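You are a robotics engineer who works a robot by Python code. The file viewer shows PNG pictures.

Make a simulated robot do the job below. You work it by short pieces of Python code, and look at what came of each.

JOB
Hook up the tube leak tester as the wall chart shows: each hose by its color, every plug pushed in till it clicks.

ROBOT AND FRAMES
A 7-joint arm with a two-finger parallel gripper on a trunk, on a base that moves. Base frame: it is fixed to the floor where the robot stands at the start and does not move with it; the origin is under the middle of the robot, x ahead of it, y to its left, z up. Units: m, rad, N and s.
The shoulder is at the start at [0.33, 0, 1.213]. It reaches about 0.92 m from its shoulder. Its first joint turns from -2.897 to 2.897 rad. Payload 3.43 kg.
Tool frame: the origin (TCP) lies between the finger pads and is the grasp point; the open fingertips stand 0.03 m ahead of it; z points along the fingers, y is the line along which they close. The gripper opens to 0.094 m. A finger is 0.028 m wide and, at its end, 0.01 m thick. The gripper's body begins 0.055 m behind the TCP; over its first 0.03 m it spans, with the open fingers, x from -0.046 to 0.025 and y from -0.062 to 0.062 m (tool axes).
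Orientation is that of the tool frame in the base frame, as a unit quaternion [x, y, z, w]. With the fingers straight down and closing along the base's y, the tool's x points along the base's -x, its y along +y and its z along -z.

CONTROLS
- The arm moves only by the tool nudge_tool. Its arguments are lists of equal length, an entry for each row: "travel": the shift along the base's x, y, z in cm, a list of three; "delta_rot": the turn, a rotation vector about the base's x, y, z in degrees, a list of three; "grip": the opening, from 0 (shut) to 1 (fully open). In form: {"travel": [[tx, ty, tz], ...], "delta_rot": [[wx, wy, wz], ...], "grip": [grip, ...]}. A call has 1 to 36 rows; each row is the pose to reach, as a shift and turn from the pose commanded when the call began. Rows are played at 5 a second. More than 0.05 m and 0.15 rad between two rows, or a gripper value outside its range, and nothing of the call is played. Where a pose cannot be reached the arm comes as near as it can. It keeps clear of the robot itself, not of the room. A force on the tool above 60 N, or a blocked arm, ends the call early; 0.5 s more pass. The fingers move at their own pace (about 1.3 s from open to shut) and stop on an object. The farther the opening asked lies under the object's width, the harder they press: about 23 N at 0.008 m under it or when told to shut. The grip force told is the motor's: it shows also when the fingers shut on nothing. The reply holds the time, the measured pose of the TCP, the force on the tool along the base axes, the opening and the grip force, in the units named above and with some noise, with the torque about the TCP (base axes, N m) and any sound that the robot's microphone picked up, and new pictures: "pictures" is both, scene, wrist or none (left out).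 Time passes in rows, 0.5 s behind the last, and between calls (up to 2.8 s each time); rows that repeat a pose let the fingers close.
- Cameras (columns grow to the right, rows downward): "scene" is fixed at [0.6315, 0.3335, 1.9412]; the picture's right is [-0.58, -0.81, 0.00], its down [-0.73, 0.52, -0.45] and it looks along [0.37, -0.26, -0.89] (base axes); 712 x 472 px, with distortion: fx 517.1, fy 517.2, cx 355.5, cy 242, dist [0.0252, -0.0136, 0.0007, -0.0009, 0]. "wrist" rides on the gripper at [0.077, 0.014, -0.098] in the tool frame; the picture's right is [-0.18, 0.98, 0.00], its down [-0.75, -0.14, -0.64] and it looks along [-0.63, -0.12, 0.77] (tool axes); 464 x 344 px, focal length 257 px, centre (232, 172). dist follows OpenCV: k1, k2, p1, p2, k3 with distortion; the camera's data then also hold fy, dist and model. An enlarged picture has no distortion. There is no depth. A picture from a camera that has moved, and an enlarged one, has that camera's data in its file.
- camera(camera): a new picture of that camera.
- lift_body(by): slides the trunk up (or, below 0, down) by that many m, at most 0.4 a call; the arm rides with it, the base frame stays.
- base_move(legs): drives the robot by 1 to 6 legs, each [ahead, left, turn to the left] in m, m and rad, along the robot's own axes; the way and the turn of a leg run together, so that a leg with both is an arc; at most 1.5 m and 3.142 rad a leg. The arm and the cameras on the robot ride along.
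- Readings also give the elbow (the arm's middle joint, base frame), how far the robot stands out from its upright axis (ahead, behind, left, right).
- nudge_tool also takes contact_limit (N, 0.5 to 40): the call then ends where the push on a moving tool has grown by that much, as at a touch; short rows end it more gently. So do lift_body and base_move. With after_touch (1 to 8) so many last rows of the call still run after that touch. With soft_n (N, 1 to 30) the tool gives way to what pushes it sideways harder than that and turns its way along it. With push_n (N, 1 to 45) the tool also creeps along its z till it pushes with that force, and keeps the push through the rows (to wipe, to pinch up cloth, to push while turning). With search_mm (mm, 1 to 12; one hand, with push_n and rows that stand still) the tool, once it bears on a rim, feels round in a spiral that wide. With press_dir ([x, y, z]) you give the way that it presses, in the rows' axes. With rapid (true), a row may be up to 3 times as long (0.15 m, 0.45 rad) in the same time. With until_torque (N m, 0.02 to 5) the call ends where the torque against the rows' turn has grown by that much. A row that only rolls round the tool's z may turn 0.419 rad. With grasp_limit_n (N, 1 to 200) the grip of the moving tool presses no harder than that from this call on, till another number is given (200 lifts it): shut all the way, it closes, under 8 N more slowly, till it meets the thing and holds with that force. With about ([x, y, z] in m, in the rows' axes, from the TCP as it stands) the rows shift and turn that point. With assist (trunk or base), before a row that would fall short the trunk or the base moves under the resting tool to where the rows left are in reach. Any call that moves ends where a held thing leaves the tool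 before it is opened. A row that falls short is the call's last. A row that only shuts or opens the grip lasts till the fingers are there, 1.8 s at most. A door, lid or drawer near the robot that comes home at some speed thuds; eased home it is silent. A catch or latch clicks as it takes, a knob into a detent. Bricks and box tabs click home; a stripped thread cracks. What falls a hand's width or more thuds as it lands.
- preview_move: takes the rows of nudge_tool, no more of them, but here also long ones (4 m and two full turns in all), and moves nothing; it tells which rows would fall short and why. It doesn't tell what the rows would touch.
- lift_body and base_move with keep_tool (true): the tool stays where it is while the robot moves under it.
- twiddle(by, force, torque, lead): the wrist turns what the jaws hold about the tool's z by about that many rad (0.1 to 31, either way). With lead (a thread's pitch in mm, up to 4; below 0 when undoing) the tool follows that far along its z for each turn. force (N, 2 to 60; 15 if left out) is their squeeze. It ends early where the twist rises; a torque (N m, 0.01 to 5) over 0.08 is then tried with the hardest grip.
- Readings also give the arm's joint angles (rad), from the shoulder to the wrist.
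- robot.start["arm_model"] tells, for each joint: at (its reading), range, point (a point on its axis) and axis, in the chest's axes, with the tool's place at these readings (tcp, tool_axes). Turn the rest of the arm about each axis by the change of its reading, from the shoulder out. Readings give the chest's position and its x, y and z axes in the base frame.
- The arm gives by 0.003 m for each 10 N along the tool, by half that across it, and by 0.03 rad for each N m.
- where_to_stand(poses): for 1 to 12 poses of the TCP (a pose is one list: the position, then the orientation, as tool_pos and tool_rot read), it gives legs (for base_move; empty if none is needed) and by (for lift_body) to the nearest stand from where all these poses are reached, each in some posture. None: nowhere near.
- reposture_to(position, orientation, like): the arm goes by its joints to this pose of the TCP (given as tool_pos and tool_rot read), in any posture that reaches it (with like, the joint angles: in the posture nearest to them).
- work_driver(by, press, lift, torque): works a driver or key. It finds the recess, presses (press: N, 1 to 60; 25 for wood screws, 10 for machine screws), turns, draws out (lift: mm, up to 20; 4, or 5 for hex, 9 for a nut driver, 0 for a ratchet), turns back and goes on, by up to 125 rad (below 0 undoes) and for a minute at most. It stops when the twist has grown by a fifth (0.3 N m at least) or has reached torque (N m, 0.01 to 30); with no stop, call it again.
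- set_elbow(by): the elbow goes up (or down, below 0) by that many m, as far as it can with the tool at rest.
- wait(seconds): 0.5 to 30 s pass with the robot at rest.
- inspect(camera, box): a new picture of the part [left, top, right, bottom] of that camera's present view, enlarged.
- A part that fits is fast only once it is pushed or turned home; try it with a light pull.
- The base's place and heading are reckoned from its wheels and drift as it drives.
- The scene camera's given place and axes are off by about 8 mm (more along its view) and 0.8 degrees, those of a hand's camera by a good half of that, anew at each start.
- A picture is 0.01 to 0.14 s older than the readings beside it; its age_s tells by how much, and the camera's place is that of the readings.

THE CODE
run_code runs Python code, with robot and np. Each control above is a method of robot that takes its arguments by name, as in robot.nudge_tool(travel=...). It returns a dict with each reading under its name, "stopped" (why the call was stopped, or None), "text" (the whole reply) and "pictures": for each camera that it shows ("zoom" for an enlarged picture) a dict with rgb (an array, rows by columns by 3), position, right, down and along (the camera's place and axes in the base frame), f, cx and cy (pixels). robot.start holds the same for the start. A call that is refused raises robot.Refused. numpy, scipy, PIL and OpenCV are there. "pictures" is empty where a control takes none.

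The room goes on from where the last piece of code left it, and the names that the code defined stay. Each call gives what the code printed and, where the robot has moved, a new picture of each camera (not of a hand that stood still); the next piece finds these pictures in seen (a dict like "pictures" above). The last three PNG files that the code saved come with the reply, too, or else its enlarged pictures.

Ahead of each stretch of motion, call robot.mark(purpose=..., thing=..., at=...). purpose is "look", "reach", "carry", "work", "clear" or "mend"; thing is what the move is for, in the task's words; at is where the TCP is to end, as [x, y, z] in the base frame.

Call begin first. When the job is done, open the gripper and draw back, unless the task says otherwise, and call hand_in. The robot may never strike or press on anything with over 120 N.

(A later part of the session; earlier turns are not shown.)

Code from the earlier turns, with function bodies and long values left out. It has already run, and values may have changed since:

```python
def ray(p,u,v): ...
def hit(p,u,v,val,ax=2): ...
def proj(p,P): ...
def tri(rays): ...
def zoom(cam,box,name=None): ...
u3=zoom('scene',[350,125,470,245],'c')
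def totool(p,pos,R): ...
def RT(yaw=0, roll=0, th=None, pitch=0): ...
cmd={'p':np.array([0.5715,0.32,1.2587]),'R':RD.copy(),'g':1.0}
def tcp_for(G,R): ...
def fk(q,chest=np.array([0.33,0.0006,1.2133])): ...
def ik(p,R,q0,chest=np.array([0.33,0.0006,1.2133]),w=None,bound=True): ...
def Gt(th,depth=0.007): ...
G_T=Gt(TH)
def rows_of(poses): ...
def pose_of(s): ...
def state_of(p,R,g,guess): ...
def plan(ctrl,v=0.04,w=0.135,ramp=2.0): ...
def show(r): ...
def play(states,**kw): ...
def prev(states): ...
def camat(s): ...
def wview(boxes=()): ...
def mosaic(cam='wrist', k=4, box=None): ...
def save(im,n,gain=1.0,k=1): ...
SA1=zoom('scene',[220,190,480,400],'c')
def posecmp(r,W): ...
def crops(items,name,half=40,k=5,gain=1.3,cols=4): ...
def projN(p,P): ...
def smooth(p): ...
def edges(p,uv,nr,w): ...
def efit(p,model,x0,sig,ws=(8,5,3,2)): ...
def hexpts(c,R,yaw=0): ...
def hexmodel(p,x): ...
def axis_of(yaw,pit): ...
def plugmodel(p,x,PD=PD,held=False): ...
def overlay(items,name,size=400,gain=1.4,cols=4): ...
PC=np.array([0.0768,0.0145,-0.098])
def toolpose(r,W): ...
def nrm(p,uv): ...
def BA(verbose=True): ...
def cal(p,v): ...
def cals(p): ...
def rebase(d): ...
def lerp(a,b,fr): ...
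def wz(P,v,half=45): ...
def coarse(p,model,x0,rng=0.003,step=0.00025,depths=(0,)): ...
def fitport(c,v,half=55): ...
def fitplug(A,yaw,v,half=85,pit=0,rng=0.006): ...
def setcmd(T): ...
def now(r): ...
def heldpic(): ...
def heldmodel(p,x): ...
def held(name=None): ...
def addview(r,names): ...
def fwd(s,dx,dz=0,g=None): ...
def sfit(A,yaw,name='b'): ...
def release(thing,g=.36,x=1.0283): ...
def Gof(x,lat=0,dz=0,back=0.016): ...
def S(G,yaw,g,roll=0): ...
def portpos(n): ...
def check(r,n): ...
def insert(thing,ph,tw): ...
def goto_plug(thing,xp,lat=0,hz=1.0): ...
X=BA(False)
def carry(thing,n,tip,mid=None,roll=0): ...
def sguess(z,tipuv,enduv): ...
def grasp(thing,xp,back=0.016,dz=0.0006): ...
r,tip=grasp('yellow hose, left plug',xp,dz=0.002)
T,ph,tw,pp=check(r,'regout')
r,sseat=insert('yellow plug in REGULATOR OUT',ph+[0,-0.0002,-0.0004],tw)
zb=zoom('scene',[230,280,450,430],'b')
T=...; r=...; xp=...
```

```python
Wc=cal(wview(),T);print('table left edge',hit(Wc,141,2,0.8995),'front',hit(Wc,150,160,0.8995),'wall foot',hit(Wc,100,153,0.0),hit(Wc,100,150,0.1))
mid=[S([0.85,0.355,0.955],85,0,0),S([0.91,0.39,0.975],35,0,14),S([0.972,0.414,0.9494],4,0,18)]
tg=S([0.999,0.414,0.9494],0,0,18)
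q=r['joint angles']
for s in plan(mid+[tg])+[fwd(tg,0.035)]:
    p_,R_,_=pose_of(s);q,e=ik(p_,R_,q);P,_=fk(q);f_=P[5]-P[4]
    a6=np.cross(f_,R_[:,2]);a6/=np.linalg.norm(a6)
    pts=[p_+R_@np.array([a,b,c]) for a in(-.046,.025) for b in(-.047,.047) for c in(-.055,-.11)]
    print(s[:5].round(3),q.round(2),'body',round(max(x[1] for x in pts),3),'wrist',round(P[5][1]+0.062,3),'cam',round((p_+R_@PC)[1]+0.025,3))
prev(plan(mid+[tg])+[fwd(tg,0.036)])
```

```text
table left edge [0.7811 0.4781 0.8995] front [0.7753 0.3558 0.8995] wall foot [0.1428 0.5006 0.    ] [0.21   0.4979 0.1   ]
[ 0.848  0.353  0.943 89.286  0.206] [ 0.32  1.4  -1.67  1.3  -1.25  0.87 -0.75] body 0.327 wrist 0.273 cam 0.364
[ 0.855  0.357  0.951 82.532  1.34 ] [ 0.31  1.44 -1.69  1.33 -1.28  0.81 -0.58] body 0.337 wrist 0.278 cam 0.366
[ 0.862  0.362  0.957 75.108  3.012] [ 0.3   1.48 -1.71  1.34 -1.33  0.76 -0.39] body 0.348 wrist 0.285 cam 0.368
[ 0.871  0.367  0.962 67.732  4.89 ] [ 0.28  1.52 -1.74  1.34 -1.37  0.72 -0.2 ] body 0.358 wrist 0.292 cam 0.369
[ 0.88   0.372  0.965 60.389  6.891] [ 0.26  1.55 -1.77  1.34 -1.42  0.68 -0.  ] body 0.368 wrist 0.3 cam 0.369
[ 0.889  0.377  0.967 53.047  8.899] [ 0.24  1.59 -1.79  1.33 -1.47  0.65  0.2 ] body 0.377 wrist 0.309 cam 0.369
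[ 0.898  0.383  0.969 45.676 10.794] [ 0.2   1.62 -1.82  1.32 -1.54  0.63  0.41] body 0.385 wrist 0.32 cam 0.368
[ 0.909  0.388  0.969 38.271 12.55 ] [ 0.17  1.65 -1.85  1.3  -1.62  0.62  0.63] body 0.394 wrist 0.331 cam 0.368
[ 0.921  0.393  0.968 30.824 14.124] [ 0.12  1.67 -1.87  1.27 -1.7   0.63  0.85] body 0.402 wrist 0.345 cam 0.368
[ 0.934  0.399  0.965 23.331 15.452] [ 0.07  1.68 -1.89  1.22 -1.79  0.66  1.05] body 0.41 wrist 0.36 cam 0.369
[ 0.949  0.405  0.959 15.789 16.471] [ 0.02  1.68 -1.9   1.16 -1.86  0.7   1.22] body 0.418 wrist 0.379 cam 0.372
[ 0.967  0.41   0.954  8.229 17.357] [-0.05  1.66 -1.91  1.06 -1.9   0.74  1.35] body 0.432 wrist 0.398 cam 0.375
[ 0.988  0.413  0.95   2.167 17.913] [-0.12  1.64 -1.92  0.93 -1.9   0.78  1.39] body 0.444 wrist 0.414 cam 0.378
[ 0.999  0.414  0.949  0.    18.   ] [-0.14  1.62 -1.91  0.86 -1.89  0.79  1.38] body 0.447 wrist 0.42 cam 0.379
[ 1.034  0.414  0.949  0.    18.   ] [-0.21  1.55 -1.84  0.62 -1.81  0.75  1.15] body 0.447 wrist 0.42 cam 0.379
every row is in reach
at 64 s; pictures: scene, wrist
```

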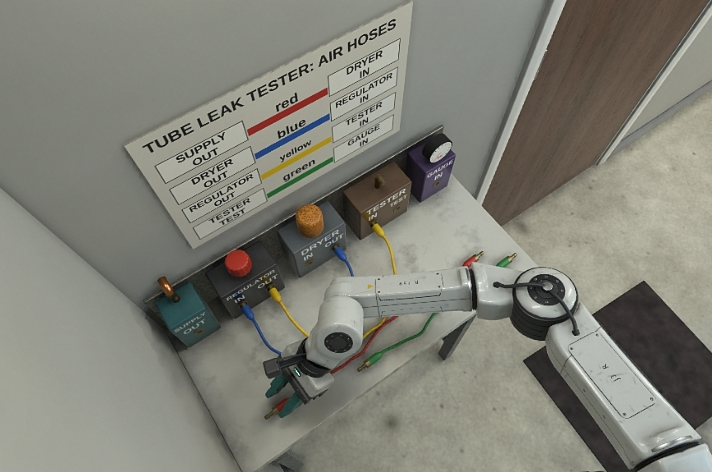

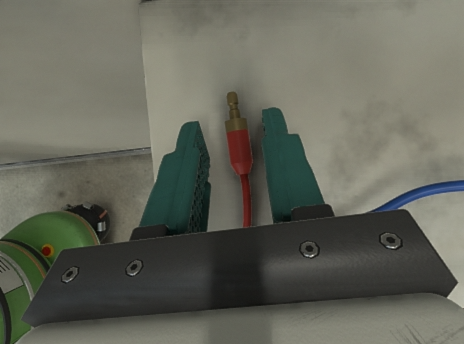

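```python
r,tip=grasp('red hose, left plug',xp,dz=0.0)
if 0.013<r['gripper_width']<0.016 and 0.0415<tip[0]<0.047:
    r,T,ph,tw,pp=carry('red hose, left plug to SUPPLY OUT','sup',tip,mid=mid,roll=18)
```

```text
t 65.4 stopped None 
 meas [ 0.8462  0.3516  0.9071 92.0693 -0.2363 40.0173  0.0334] 
 cmd  [ 0.8457  0.3516  0.9075 92.0851  0.     40.      0.36  ] 
 F [0.2, 2.0, 2.4] M [0.08, -0.03, -0.05] gf 0.1 q [0.309, 1.335, -1.682, 1.258, -1.246, 0.864, -0.862] elbow [0.6831, -0.0754, 1.1231] chest [0.3298, -0.0001, 1.2126]
 extra {"joints allow a turn about the tool's z of": [4.887, -2.094]}
 fused [ 0.8458  0.352   0.908  92.1922 -0.2677 40.103 ]
 plug [ 0.8447  0.367   0.9075 92.236   0.    ] 0.91 corr mm [-0.3937 -1.0414 -0.5491]
t 66.9 stopped None 
 meas [ 0.8454  0.3503  0.9079 92.0489 -0.0596 40.2005  0.0145] 
 cmd  [ 0.8454  0.3508  0.9071 92.0851  0.     40.      0.    ] 
 F [-1.5, -0.6, 3.4] M [0.01, 0.08, 0.04] gf 22.9 q [0.312, 1.333, -1.682, 1.26, -1.244, 0.866, -0.864] elbow [0.6836, -0.074, 1.1213] chest [0.3296, -0.0001, 1.2126]
 extra {'mean force': [-1.73, -0.34, 3.9], "joints allow a turn about the tool's z of": [4.887, -2.094]}
 fused [ 0.8455  0.3515  0.9073 92.1516 -0.08   40.1294]
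 held A [15.7016  0.2346  0.0673] yaw,pitch [0.1935 0.2707] tip [43.8167  0.3296  0.2002] fit 0.27 0.85
t 70.1 stopped None 
 meas [ 1.0005  0.4151  0.9486 -0.5614 17.8557 40.3042  0.0145] 
 cmd  [ 0.9992  0.414   0.9494 -0.2    18.     40.      0.    ] 
 F [-0.1, 0.4, -0.4] M [-0.01, 0.02, -0.02] gf 22.9 q [-0.166, 1.646, -1.977, 0.848, -1.85, 0.764, 1.408] elbow [0.6912, 0.0947, 1.2251] chest [0.3298, -0.0, 1.2129]
 extra {"joints allow a turn about the tool's z of": [1.571, -4.363]}
 fused [ 0.9998  0.4159  0.9485 -0.4686 17.777  40.1767]
 held A [15.6377  0.2817 -0.0147] yaw,pitch [0.744  0.0018] tip [43.7509  0.6468 -0.0138] fit 0.24 0.97
 port [1.0524 0.4149 0.9485] 0.25 1.0  on z: [1.0519 0.4145 0.9494]  BA [1.051  0.414  0.9494] 
 tip [1.0435 0.4161 0.9488] port-tip mm [ 8.3834 -1.5931  0.5835] axis [1.     0.0032 0.0069]
at 70 s; pictures: scene, wrist, a.png
```

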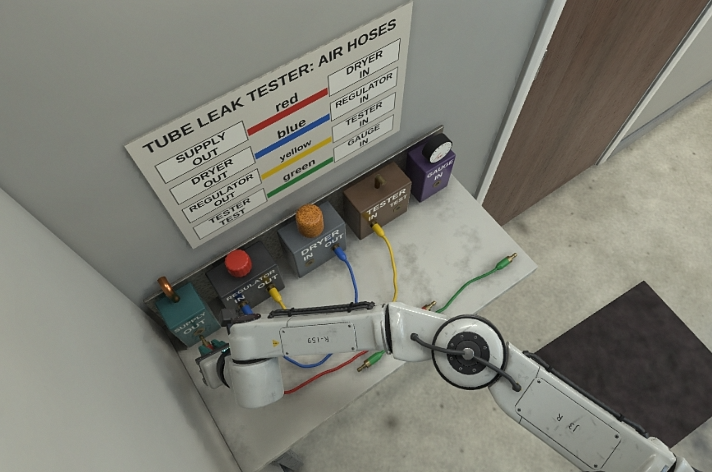

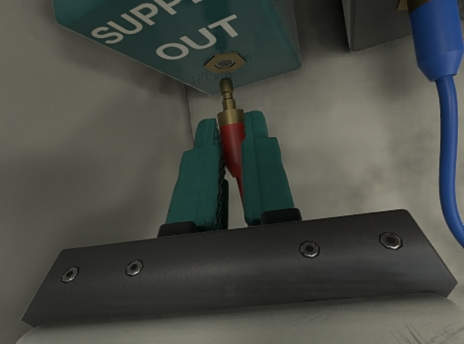

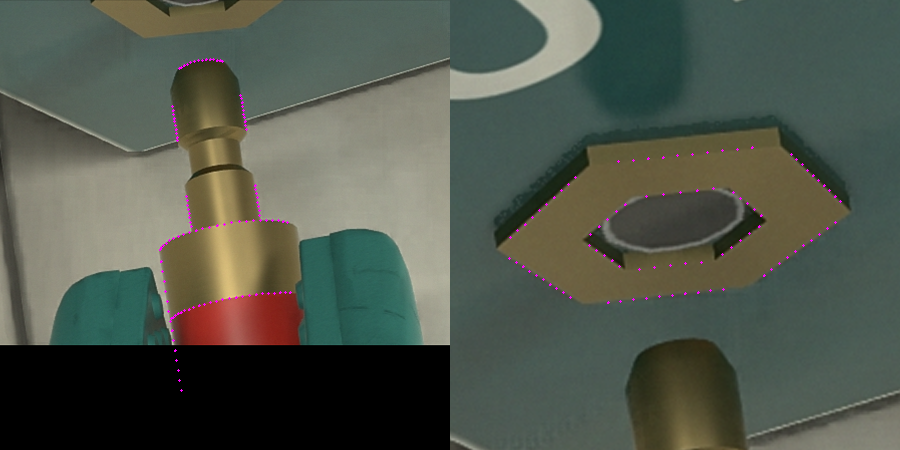

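```python
def insert(thing,ph,tw,pull=0.004):
    d=ph-tw;s0=cmd['s'].copy();s0[1]+=d[1];s0[2]+=d[2];seat=d[0]+0.0216
    robot.mark(purpose='work',thing='push '+thing+' in till it clicks',at=pose_of(fwd(s0,seat))[0].tolist())
    xs=list(np.linspace(0.002,seat-0.004,8))+[seat+e for e in(-0.0015,0.001,0.003,0.0045,0.0057)]
    r=play([fwd(s0,e,-0.0001*max(0,(e-seat+0.004)*1000)) for e in xs],contact_limit=30);now(r)
    a=zoom('wrist',[170,50,290,140])['rgb']
    if r.get('heard') and r['stopped'] is None:
        s1=fwd(s0,seat-pull)
        robot.mark(purpose='work',thing='light pull on '+thing,at=pose_of(s1)[0].tolist())
        r=play(lerp(cmd['s'],s1,[.5,.85,1]));T=now(r)
        save(np.hstack([a,zoom('wrist',[170,50,290,140])['rgb']]),'a',1.5,1.5)
    else: save(a,'a',1.5,2)
    return r,fwd(s0,seat)
r,sseat=insert('red plug in SUPPLY OUT',ph+[0,0.0003,-0.0002],tw);print(sseat)
zb=zoom('scene',[350,250,480,340],'b')
```

```text
t 72.9 stopped None 
 meas [ 1.0295  0.413   0.9498 -0.3978 17.8792 39.7054  0.0145] 
 cmd  [ 1.0349  0.4127  0.9488 -0.2    18.     40.      0.    ] 
 F [-16.6, -3.3, 6.4] M [-0.07, 0.23, 0.0] gf 23.0 q [-0.206, 1.581, -1.915, 0.642, -1.761, 0.742, 1.187] elbow [0.6868, 0.1098, 1.2051] chest [0.3295, -0.0006, 1.2131]
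 extra {"joints allow a turn about the tool's z of": [1.745, -4.189], 'heard': 'snap'}
 fused [ 1.028   0.4135  0.9495 -0.312  17.8181 39.7322]
t 73.8 stopped None 
 meas [ 1.0285  0.4131  0.9486 -0.1317 18.2076 40.6292  0.0145] 
 cmd  [ 1.0252  0.4127  0.9498 -0.2    18.     40.      0.    ] 
 F [8.7, 5.0, 0.9] M [0.12, -0.11, 0.14] gf 22.9 q [-0.195, 1.592, -1.93, 0.679, -1.789, 0.731, 1.234] elbow [0.687, 0.1079, 1.2114] chest [0.3314, 0.0003, 1.2138]
 extra {"joints allow a turn about the tool's z of": [1.745, -4.189]}
 fused [ 1.0288  0.4136  0.9488 -0.0379 18.0446 40.6065]
[ 1.0292  0.4127  0.9498 -0.2    18.     40.      0.    ]
at 74 s; pictures: scene, wrist, a.png, b.png
```

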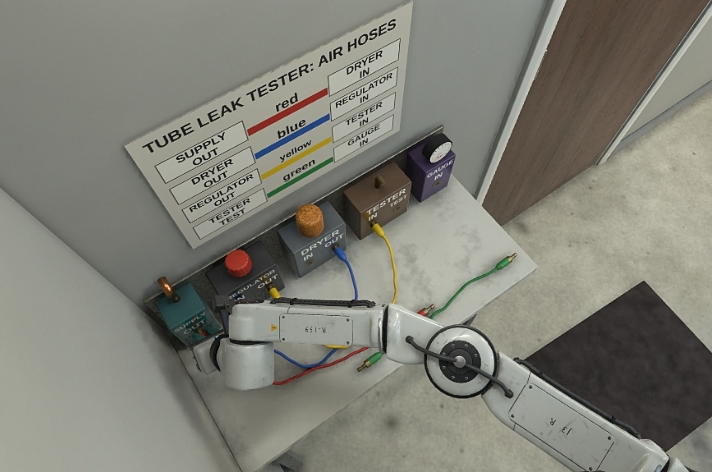

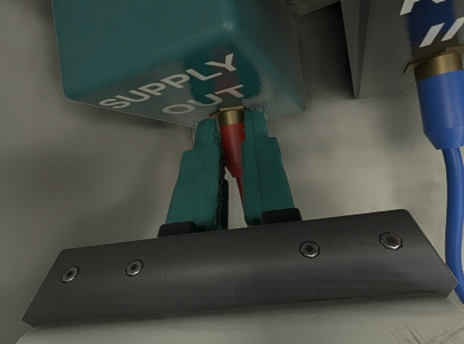

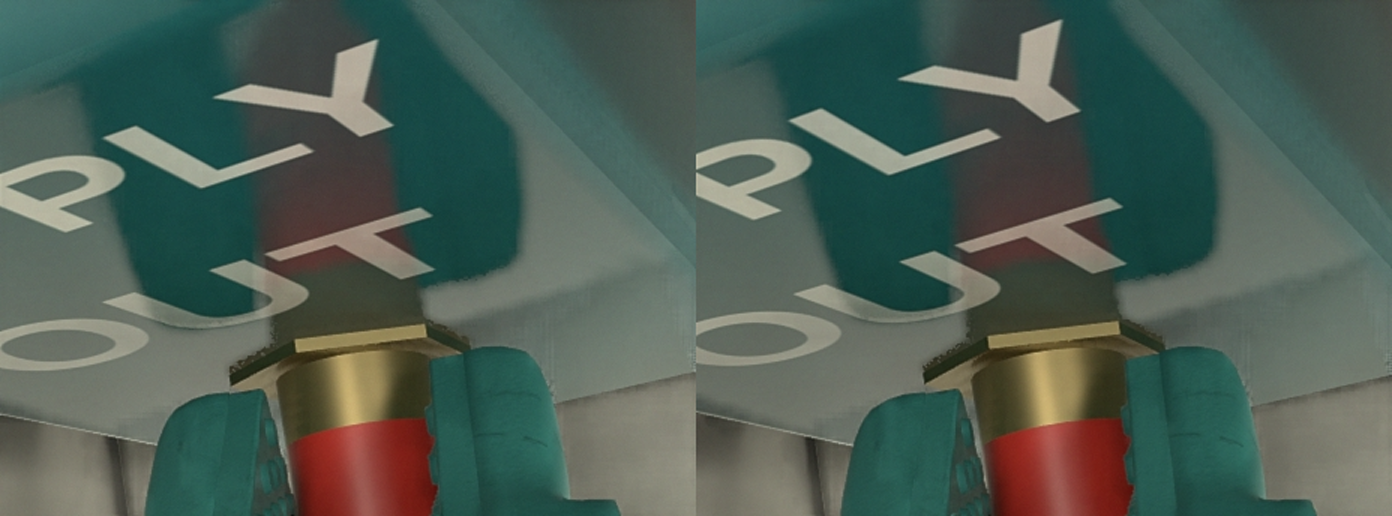

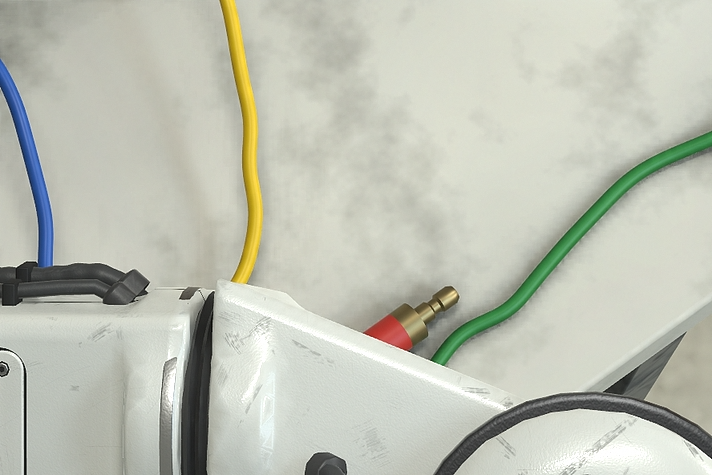

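```python
cb=cals(zb);a=hit(cb,456,291,.9075);A=hit(cb,402,330,.9075);xs,_=sfit(A,np.degrees(np.arctan2(*(a-A)[1::-1])),'c')
print('G',Gof(xs))
for uv in [(510,306),(470,327),(450,343),(438,360)]:print('green now',hit(cb,*uv,0.9025))
cz=cals(SA1)
for uv in [(430,364),(455,351),(485,338),(510,328),(525,310),(535,287),(555,272)]:print('green before',hit(cz,*uv,0.9025))
c=cmd['s'].copy();w1=c.copy();w1[:3]-=0.05*cmd['R'][:,2];w3=S(Gof(xs,0,0.075),xs[3],.36);w2=(w1+w3)/2;w2[2]=1.0
prev(plan([w1,w2,w3,S(Gof(xs),xs[3],.36)]))
```

```text
scene plug [  0.8339   0.0175   0.9075 -89.6786   0.    ] 0.23 0.98
G [0.8338 0.0335 0.9075]
green now [ 0.8177 -0.0264  0.9025]
green now [ 0.8202 -0.0078  0.9025]
green now [0.8196 0.0029 0.9025]
green now [0.8169 0.0112 0.9025]
green before [0.8193 0.1335 0.9025]
green before [0.8158 0.1081 0.9025]
green before [0.8096 0.0787 0.9025]
green before [0.8038 0.0545 0.9025]
green before [0.8091 0.0328 0.9025]
green before [0.821  0.0116 0.9025]
green before [ 0.8215 -0.0127  0.9025]
every row is in reach
at 74 s; pictures: scene, wrist, c.png
```

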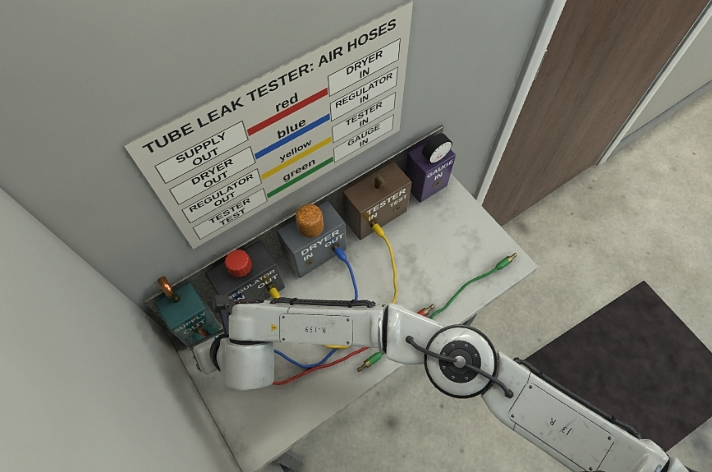

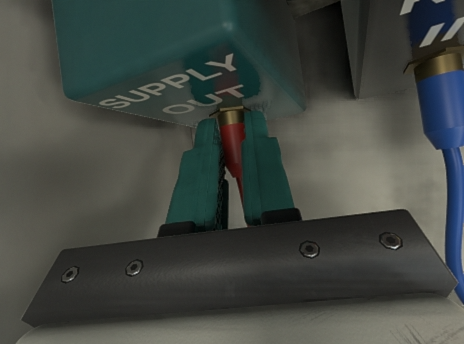

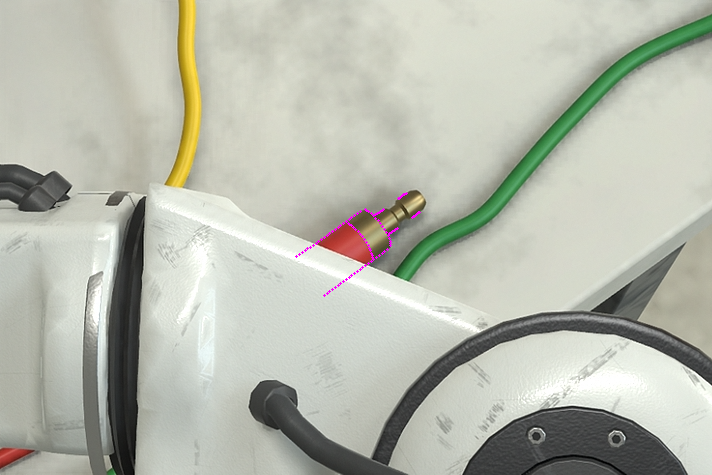

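```python
def goto_plug(thing,xp,lat=0,hz=1.0,g=.36):
    c=cmd['s'].copy();tgt=S(Gof(xp,lat,0.03),xp[3],g)
    robot.mark(purpose='reach',thing=thing,at=pose_of(S(Gof(xp,lat),xp[3],0))[0].tolist())
    w1=c.copy();w1[:3]-=0.05*cmd['R'][:,2]
    w3=S(Gof(xp,lat,0.075),xp[3],g);w2=(w1+w3)/2;w2[2]=hz;w2[0]=min(w2[0],0.97)
    rows=plan([w1,w2,w3,tgt])
    for i,s in enumerate(rows):s[6]=c[6] if i<len(rows)//2 else g
    r=play(rows);T=now(r)
    p,x,m,fr=fitplug(xp[:3],xp[3],T);print(' free fit',x[:3]);x[:3]=hit(p,*projN(p,x[:3])[0],0.9075);print(' plug',x,round(m,2),round(fr,2));overlay([(p,plugmodel(p,x)[0])],'a')
    return r,T,x
r=release('red hose, left plug',x=1.0285)
r,T,xp=goto_plug('red hose, right plug',xs,lat=0.002,g=.26)
zb=zoom('scene',[190,270,450,430],'b')
```

```text
t 74.8 stopped None 
 meas [ 1.0293  0.4117  0.9489 -0.1632 18.0588 39.9997  0.0335] 
 cmd  [ 1.0285  0.4127  0.9498 -0.2    18.     40.      0.36  ] 
 F [0.2, -0.5, -0.2] M [0.0, 0.01, 0.01] gf 0.0 q [-0.197, 1.585, -1.92, 0.661, -1.77, 0.738, 1.204] elbow [0.688, 0.1085, 1.2068] chest [0.331, 0.0004, 1.2137]
 extra {"joints allow a turn about the tool's z of": [1.745, -4.189]}
t 78.2 stopped None 
 meas [  0.8365   0.0312   0.9322 -89.8755  -0.1317  40.1253   0.0245] 
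 cmd  [  0.8358   0.0335   0.9375 -89.6786   0.      40.       0.26  ] 
 F [-0.6, 0.4, 0.1] M [0.02, 0.02, 0.0] gf 0.0 q [0.284, 1.808, -2.136, 1.393, -1.585, 1.672, 2.594] elbow [0.6875, -0.0728, 1.2795] chest [0.3305, -0.0009, 1.2116]
 extra {"joints allow a turn about the tool's z of": [0.349, -5.585]}
 fused [  0.8355   0.0322   0.933  -89.8282  -0.2533  40.1032]
 free fit [0.8328 0.0168 0.9041]
 plug [  0.8326   0.0174   0.9075 -89.6332   0.    ] 0.24 0.98
at 78 s; pictures: scene, wrist, a.png, b.png
```

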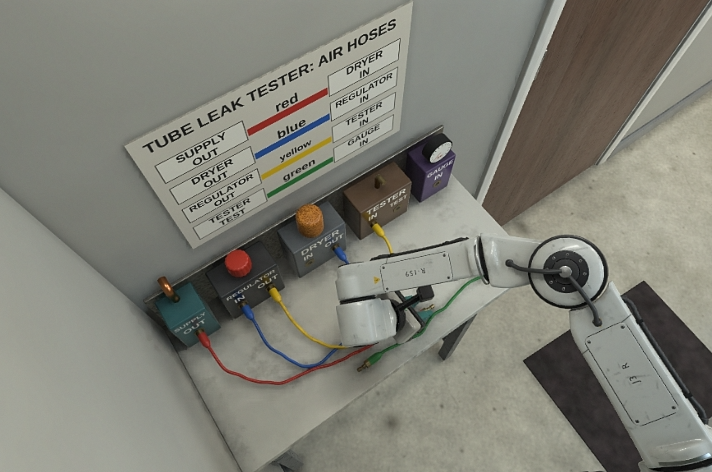

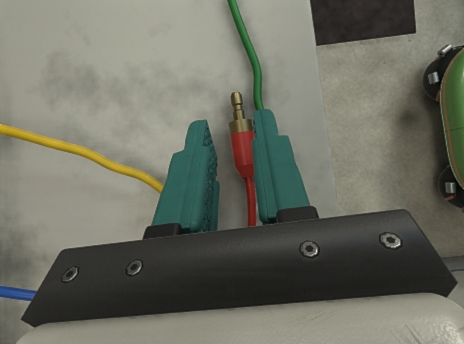

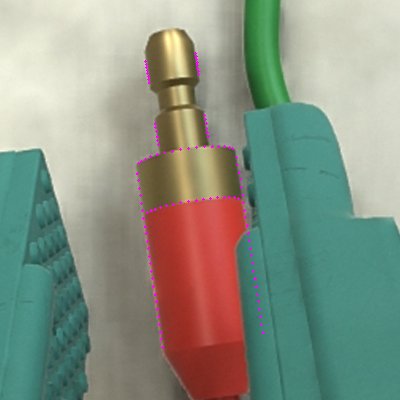

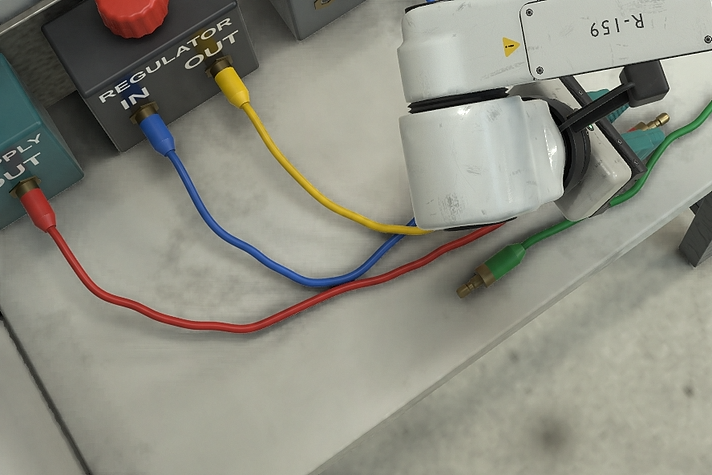

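```python
W=wview();print('cam-based G',W['position']-T[1]@PC+T[1]@G_T)
robot.mark(purpose='reach',thing='red hose, right plug',at=pose_of(S(Gof(xp,.002),xp[3],0))[0].tolist())
s=S(Gof(xp,0.0028,0.001),xp[3],.26)
r=play(lerp(cmd['s'],s,[.2,.4,.6,.78,.9,.97,1]),contact_limit=6);T=now(r);G=T[0]+T[1]@G_T
p,x,m,fr=fitplug(xp[:3],xp[3],T,rng=0.003);x[:3]=hit(p,*projN(p,x[:3])[0],0.9075);d=Gof(x)-G;print(' plug',x,round(fr,2),'corr mm',d*1000);save(p,'a',1.5,2)
zb=zoom('scene',[365,275,485,355],'b')
```

```text
cam-based G [0.8346 0.0331 0.9333]
t 79.9 stopped None 
 meas [  0.8362   0.0318   0.9077 -89.744   -0.0072  40.0977   0.0245] 
 cmd  [  0.8353   0.0334   0.9085 -89.6332   0.      40.       0.26  ] 
 F [0.1, 0.6, -0.3] M [0.02, 0.01, 0.01] gf 0.1 q [0.267, 1.763, -2.159, 1.367, -1.609, 1.648, 2.604] elbow [0.6956, -0.0652, 1.2632] chest [0.3305, -0.001, 1.2116]
 extra {"joints allow a turn about the tool's z of": [0.349, -5.585]}
 fused [  0.8373   0.0333   0.9079 -89.7009  -0.0527  40.151 ]
 plug [  0.8339   0.0178   0.9075 -89.7184   0.0001] 1.0 corr mm [-3.5265  0.5144 -0.4332]
at 80 s; pictures: scene, wrist, a.png, b.png
```

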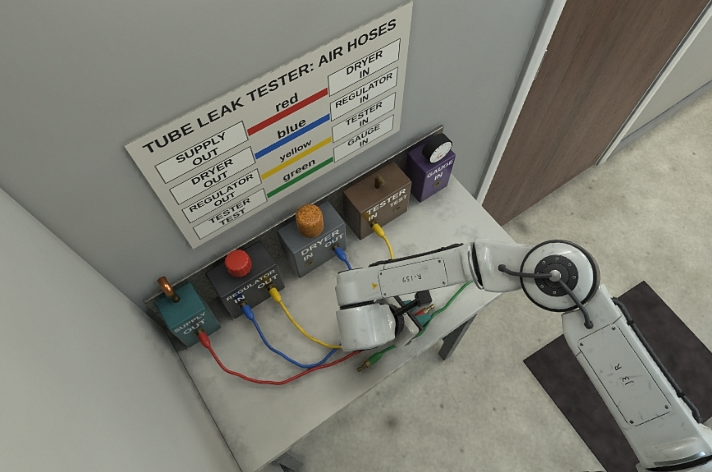

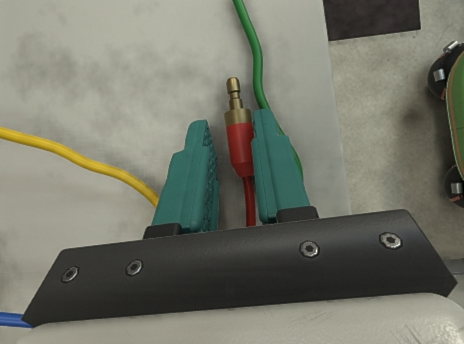

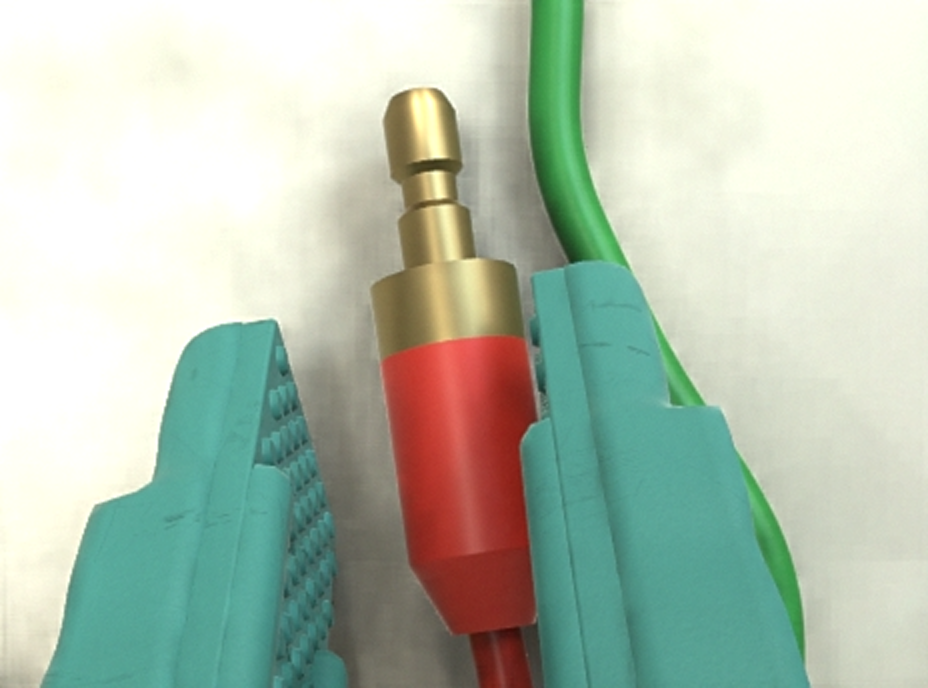

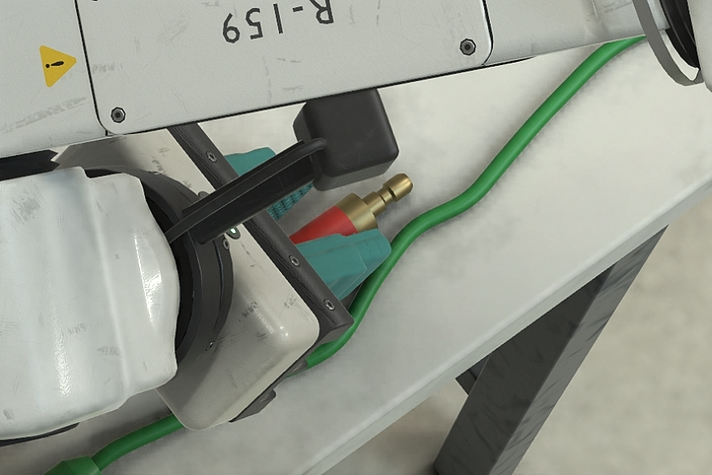

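```python
s2=cmd['s'].copy();s2[:3]+=[-0.002,0.0003,-0.0005];s2[6]=0
r=play([s2]*3);T=now(r);tip,y,ov=held()
if 0.013<r['gripper_width']<0.016 and 0.0415<tip[0]<0.047:
    r,T,ph,tw,pp=carry('red hose, right plug to DRYER IN','dryin',tip,mid=[S([0.838,0.04,0.97],-85,0),S([0.91,0.10,0.995],-40,0),S([0.965,0.156,0.97],-5,0),S([0.985,0.156,0.9494],0,0)])
```

```text
t 80.7 stopped None 
 meas [  0.8355   0.0328   0.9071 -89.744   -0.0072  40.0977   0.014 ] 
 cmd  [  0.8333   0.0337   0.908  -89.6332   0.      40.       0.    ] 
 F [-0.2, 0.8, -0.2] M [0.01, -0.03, -0.01] gf 22.9 q [0.269, 1.763, -2.159, 1.375, -1.609, 1.648, 2.611] elbow [0.6929, -0.0678, 1.2623] chest [0.3305, -0.001, 1.2116]
 extra {'mean force': [0.09, -0.02, -0.17], "joints allow a turn about the tool's z of": [0.349, -5.585]}
 fused [  0.8352   0.0335   0.9078 -89.6752  -0.1458  40.0893]
 held A [15.4833  0.045  -0.0156] yaw,pitch [0.0907 0.0145] tip [43.5988  0.0895 -0.0084] fit 0.26 0.96
t 84.2 stopped None 
 meas [ 0.996   0.1562  0.947  -0.215   0.079  40.3477  0.0141] 
 cmd  [ 0.9976  0.156   0.9494 -0.2     0.     40.      0.    ] 
 F [0.1, -0.2, 0.4] M [0.01, -0.05, 0.0] gf 23.0 q [0.339, 1.785, -1.998, 1.375, -1.997, 0.888, 1.326] elbow [0.6883, -0.089, 1.2744] chest [0.3305, -0.001, 1.2121]
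 extra {"joints allow a turn about the tool's z of": [2.443, -4.363]}
 fused [ 0.9957  0.156   0.9485 -0.2636  0.0551 40.3277]
 held A [15.3918 -0.2226 -0.0537] yaw,pitch [-0.288  -0.1027] tip [43.507  -0.3639 -0.1041] fit 0.25 0.97
 port [1.0495 0.1563 0.9488] 0.24 0.99  on z: [1.0493 0.1562 0.9494]  BA [1.0492 0.156  0.9494] 
 tip [1.0392 0.1554 0.9486] port-tip mm [10.0533  0.8154  0.7938] axis [ 0.9999 -0.0096  0.0039]
at 84 s; pictures: scene, wrist, a.png
```

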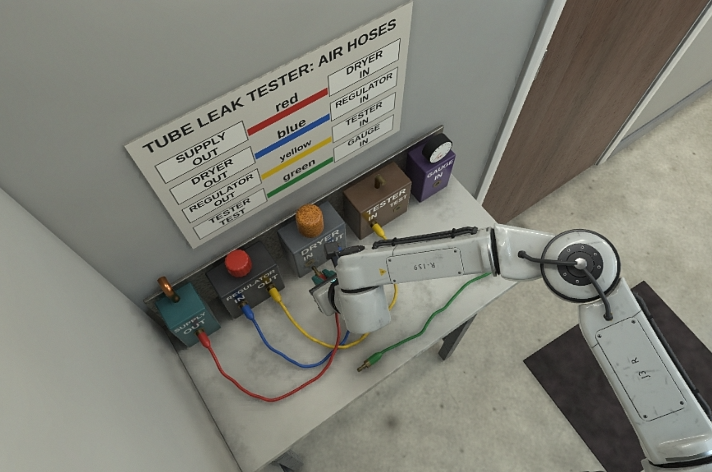

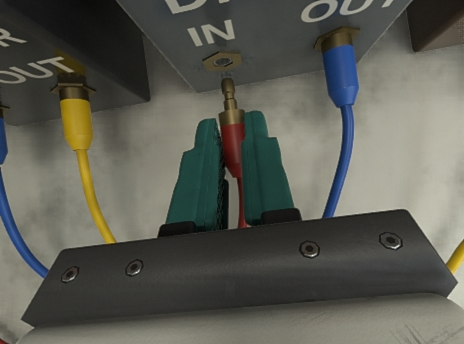

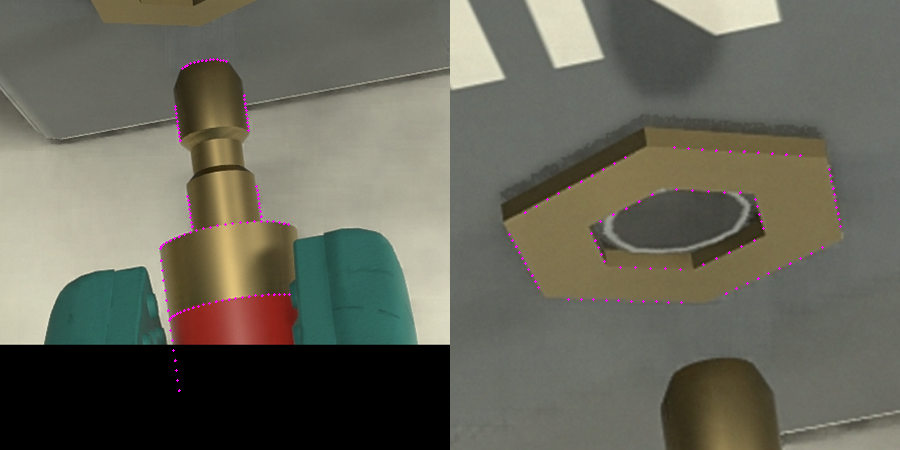

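```python
r,sseat=insert('red plug in DRYER IN',ph+[-0.0012,0,-0.0004],tw);print(sseat)
zb=zoom('scene',[320,240,545,390],'b')
```

```text
t 87.0 stopped None 
 meas [ 1.0269  0.1549  0.9492 -0.7634 -0.0911 39.5164  0.0146] 
 cmd  [ 1.0337  0.1569  0.9488 -0.2     0.     40.      0.    ] 
 F [-20.7, -6.1, 3.3] M [-0.16, 0.39, -0.17] gf 22.9 q [0.298, 1.74, -1.981, 1.208, -1.916, 0.874, 1.171] elbow [0.6917, -0.0747, 1.2613] chest [0.3278, -0.0001, 1.2128]
 extra {"joints allow a turn about the tool's z of": [2.443, -4.189], 'heard': 'snap'}
 fused [ 1.0266  0.1553  0.9499 -0.6442 -0.155  39.4063]
t 87.8 stopped None 
 meas [ 1.026   0.1543  0.95   -0.7241  0.022  40.3478  0.0146] 
 cmd  [ 1.024   0.1569  0.9498 -0.2     0.     40.      0.    ] 
 F [2.7, -2.5, 0.4] M [-0.06, 0.01, -0.1] gf 22.7 q [0.304, 1.745, -1.984, 1.23, -1.946, 0.867, 1.204] elbow [0.6937, -0.076, 1.2633] chest [0.3303, 0.0005, 1.2127]
 extra {"joints allow a turn about the tool's z of": [2.443, -4.189]}
 fused [ 1.0269  0.1554  0.9494 -0.5294 -0.066  40.3811]
[ 1.028   0.1569  0.9498 -0.2     0.     40.      0.    ]
at 88 s; pictures: scene, wrist, a.png, b.png
```

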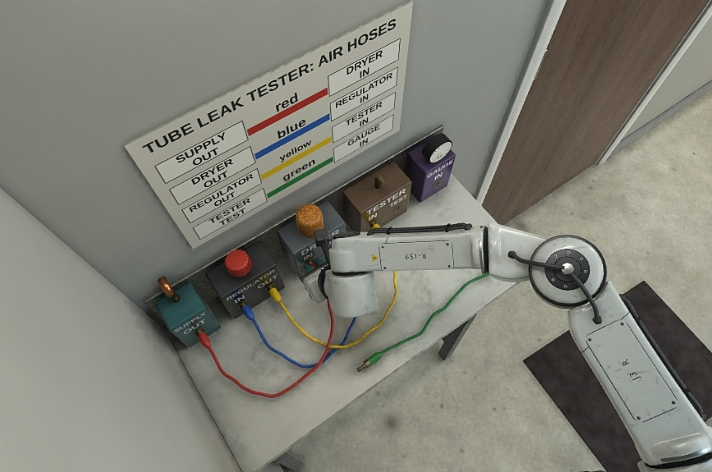

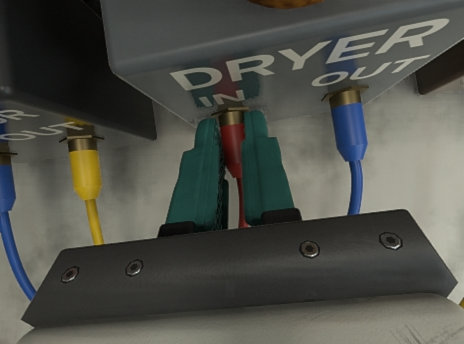

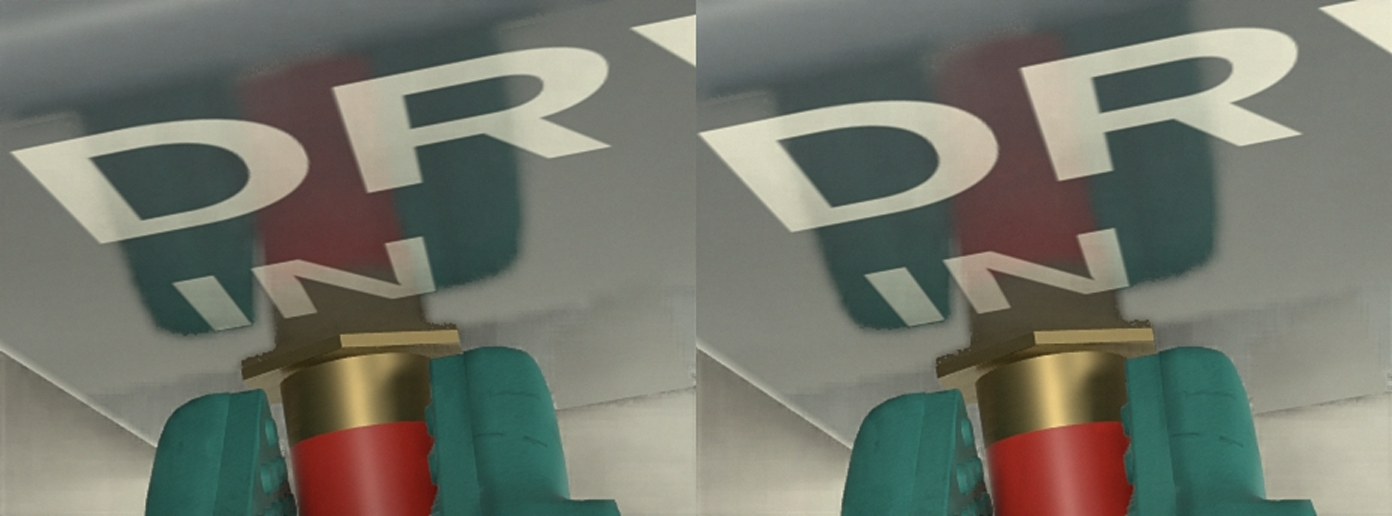

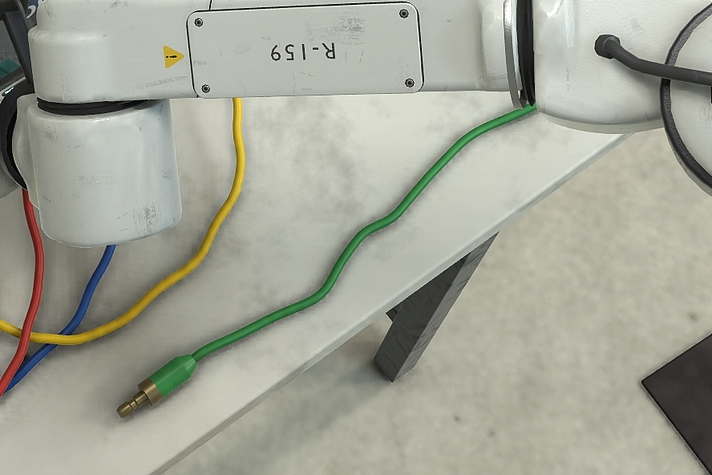

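```python
cu=cals(u3);print('dial face',hit(cu,478,108,-0.1863,1),'box top',hit(cu,414,188,1.049,0))
s=fwd(cmd['s'],-0.0014);s[1]-=0.0005
r=play([s]);T=now(r)
if r['wrist_force'][0]>4:
    r=release('red hose, right plug',x=1.0265)
    r,T,xp=goto_plug('green hose, right plug',np.r_[X['gR'],0.9075,-89.3,0])
```

```text
dial face [ 1.0571 -0.1863  1.0561] box top [ 1.049  -0.1404  1.0306]
t 88.2 stopped None 
 meas [ 1.0261  0.1542  0.9498 -0.6168 -0.0162 40.6026  0.0145] 
 cmd  [ 1.0226  0.1564  0.9498 -0.2     0.     40.      0.    ] 
 F [7.4, -1.1, -0.1] M [-0.01, -0.09, -0.09] gf 22.9 q [0.305, 1.745, -1.986, 1.236, -1.953, 0.866, 1.213] elbow [0.6895, -0.0761, 1.261] chest [0.3304, 0.0005, 1.2127]
 extra {"joints allow a turn about the tool's z of": [2.443, -4.189]}
 fused [ 1.0264  0.156   0.9495 -0.5077 -0.049  40.6675]
t 89.4 stopped None 
 meas [ 1.0271  0.1577  0.9485 -0.3334 -0.2439 40.241   0.0343] 
 cmd  [ 1.0265  0.1564  0.9498 -0.2     0.     40.      0.36  ] 
 F [-0.3, 0.1, -1.1] M [0.0, 0.01, 0.02] gf 0.0 q [0.302, 1.744, -1.984, 1.225, -1.941, 0.866, 1.194] elbow [0.6912, -0.0737, 1.2602] chest [0.3299, 0.0007, 1.2128]
 extra {"joints allow a turn about the tool's z of": [2.443, -4.189]}
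t 92.8 stopped None 
 meas [  0.822   -0.1904   0.9368 -89.2798   0.0816  40.2021   0.0343] 
 cmd  [  0.8211  -0.1896   0.9375 -89.3      0.      40.       0.36  ] 
 F [-0.3, -0.6, -1.2] M [0.01, -0.01, 0.0] gf 0.1 q [0.812, 1.799, -2.023, 1.593, -1.864, 1.6, 2.349] elbow [0.6048, -0.2407, 1.2805] chest [0.3299, 0.0004, 1.2131]
 extra {"joints allow a turn about the tool's z of": [0.873, -5.236]}
 fused [  0.8205  -0.1896   0.9365 -89.1602   0.0269  40.2417]
 free fit [ 0.8215 -0.2063  0.9029]
 plug [  0.8211  -0.2056   0.9075 -89.1144   0.0001] 0.25 1.0
at 93 s; pictures: scene, wrist, a.png
```

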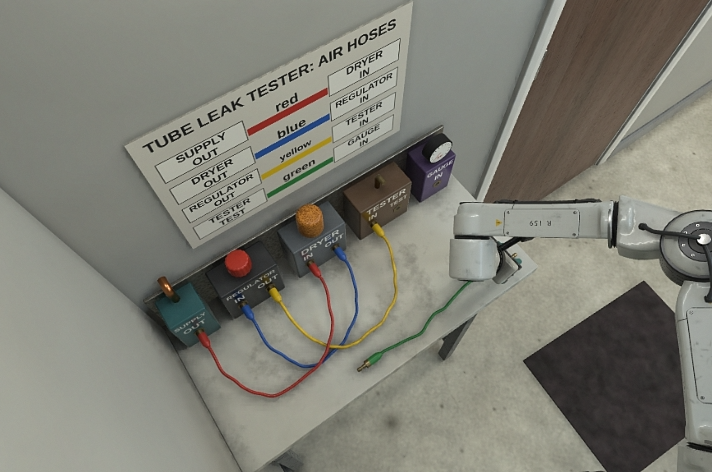

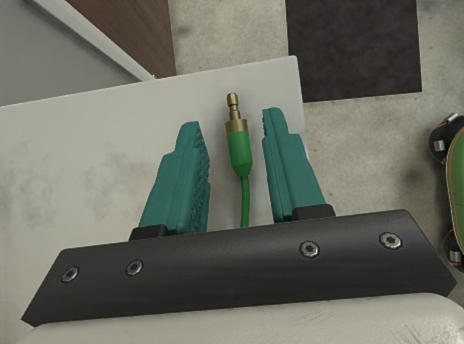

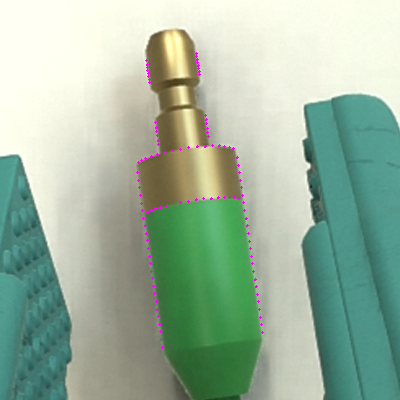

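```python
r,tip=grasp('green hose, right plug',xp,dz=0.0004)
if 0.013<r['gripper_width']<0.016 and 0.0415<tip[0]<0.047:
    r,T,ph,tw,pp=carry('green hose, right plug to GAUGE IN','gin',tip,mid=[S([0.83,-0.19,0.945],-88,0),S([0.97,-0.192,0.9494],-65,0),S([0.985,-0.1863,0.9494],-8,0)])
```

```text
t 94.1 stopped None 
 meas [  0.8217  -0.1901   0.9067 -89.128    0.0247  40.3539   0.0343] 
 cmd  [  0.8209  -0.1896   0.9079 -89.1144   0.      40.       0.36  ] 
 F [-0.7, 0.0, 1.3] M [-0.01, 0.06, 0.01] gf 0.2 q [0.792, 1.749, -2.054, 1.564, -1.902, 1.578, 2.367] elbow [0.6132, -0.2383, 1.2605] chest [0.3298, 0.0004, 1.2131]
 extra {"joints allow a turn about the tool's z of": [0.873, -5.411]}
 fused [  0.8216  -0.1895   0.9077 -89.129   -0.0482  40.2834]
 plug [  0.8212  -0.2054   0.9075 -89.1678   0.0001] 0.99 corr mm [-0.5941  0.1385 -0.2257]
t 95.5 stopped None 
 meas [  0.8212  -0.1904   0.9065 -89.128    0.0247  40.3539   0.0141] 
 cmd  [  0.8204  -0.1895   0.9077 -89.1144   0.      40.       0.    ] 
 F [-0.2, 0.3, 1.1] M [0.0, -0.01, 0.0] gf 23.3 q [0.794, 1.749, -2.054, 1.566, -1.902, 1.576, 2.367] elbow [0.6114, -0.2383, 1.2615] chest [0.3298, 0.0005, 1.2131]
 extra {'mean force': [0.23, 0.69, 1.48], "joints allow a turn about the tool's z of": [0.873, -5.411]}
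 fused [  0.8208  -0.1902   0.9069 -89.08    -0.0437  40.3319]
 held A [15.1673  0.0705 -0.0097] yaw,pitch [-0.042   0.0141] tip [43.2829  0.0498 -0.0028] fit 0.24 0.96
t 98.8 stopped None 
 meas [ 0.9948 -0.1866  0.9488 -0.5487 -0.1657 40.1335  0.0144] 
 cmd  [ 0.9955 -0.1863  0.9494 -0.2     0.     40.      0.    ] 
 F [0.7, -0.4, 0.3] M [-0.02, -0.01, -0.04] gf 23.1 q [0.991, 1.696, -1.937, 1.318, -1.67, 0.597, 0.483] elbow [0.5647, -0.2891, 1.2476] chest [0.3299, 0.0004, 1.2127]
 extra {"joints allow a turn about the tool's z of": [2.618, -3.491]}
 fused [ 0.9952 -0.1862  0.9494 -0.5728 -0.2657 40.1236]
 held A [15.0216 -0.1898 -0.0614] yaw,pitch [-0.4152 -0.1445] tip [43.1364 -0.3936 -0.1324] fit 0.25 1.0
 port [ 1.0471 -0.1854  0.9484] 0.25 1.0  on z: [ 1.0466 -0.1855  0.9494]  BA [ 1.0468 -0.1863  0.9494] 
 tip [ 1.0383 -0.187   0.9493] port-tip mm [8.3226 1.5488 0.0601] axis [ 0.9999 -0.0172 -0.0003]
at 99 s; pictures: scene, wrist, a.png
```

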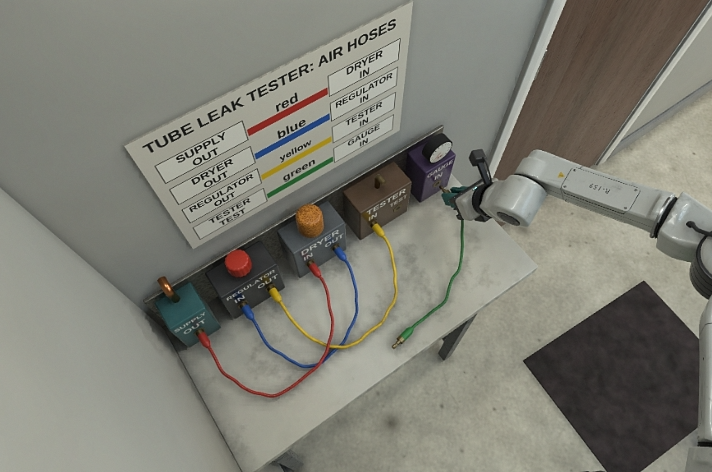

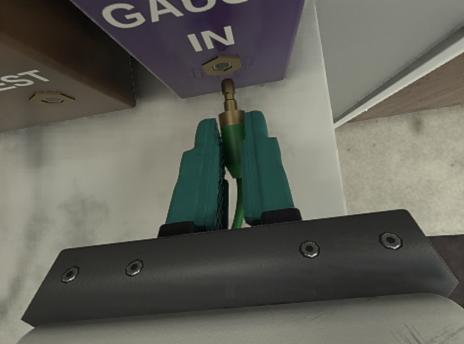

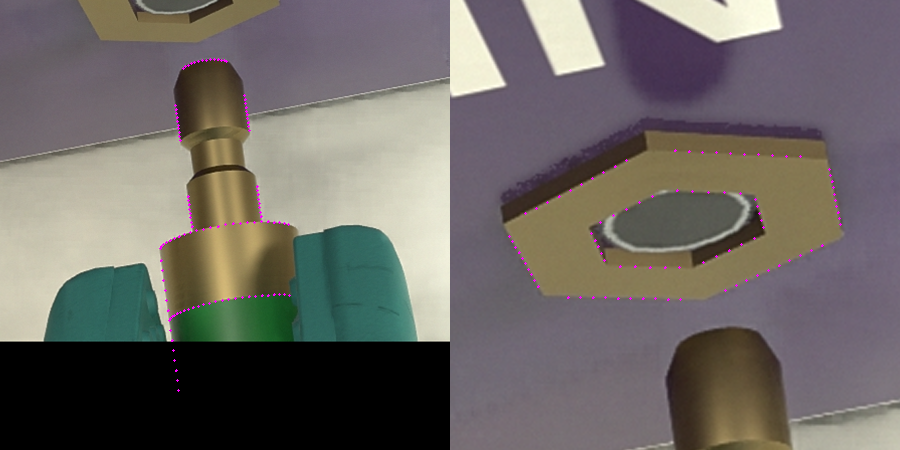

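```python
r,sseat=insert('green plug in GAUGE IN',ph+[0,-0.0005,0],tw,pull=0.0045);print(sseat)
zb=zoom('scene',[360,270,500,365],'b')
```

```text
t 101.6 stopped None 
 meas [ 1.0246 -0.1846  0.9495 -0.4011 -0.0995 39.5161  0.0145] 
 cmd  [ 1.0311 -0.1852  0.9485 -0.2     0.     40.      0.    ] 
 F [-20.2, 0.6, 4.6] M [0.03, 0.31, 0.03] gf 23.0 q [0.922, 1.646, -1.908, 1.166, -1.59, 0.627, 0.346] elbow [0.5834, -0.275, 1.2253] chest [0.3295, -0.001, 1.2134]
 extra {"joints allow a turn about the tool's z of": [2.618, -3.316], 'heard': 'snap'}
 fused [ 1.0243 -0.185   0.9491 -0.2455 -0.1483 39.4987]
t 102.5 stopped None 
 meas [ 1.0245 -0.1845  0.9492 -0.4411 -0.204  40.3487  0.0144] 
 cmd  [ 1.0209 -0.1852  0.9495 -0.2     0.     40.      0.    ] 
 F [6.2, -2.6, -1.6] M [-0.05, 0.06, -0.1] gf 23.0 q [0.929, 1.653, -1.913, 1.185, -1.613, 0.611, 0.375] elbow [0.585, -0.2748, 1.2257] chest [0.3307, 0.0007, 1.2119]
 extra {"joints allow a turn about the tool's z of": [2.618, -3.316]}
 fused [ 1.0241 -0.1853  0.9489 -0.3483 -0.2145 40.2537]
[ 1.0254 -0.1852  0.9495 -0.2     0.     40.      0.    ]
at 103 s; pictures: scene, wrist, a.png, b.png
```

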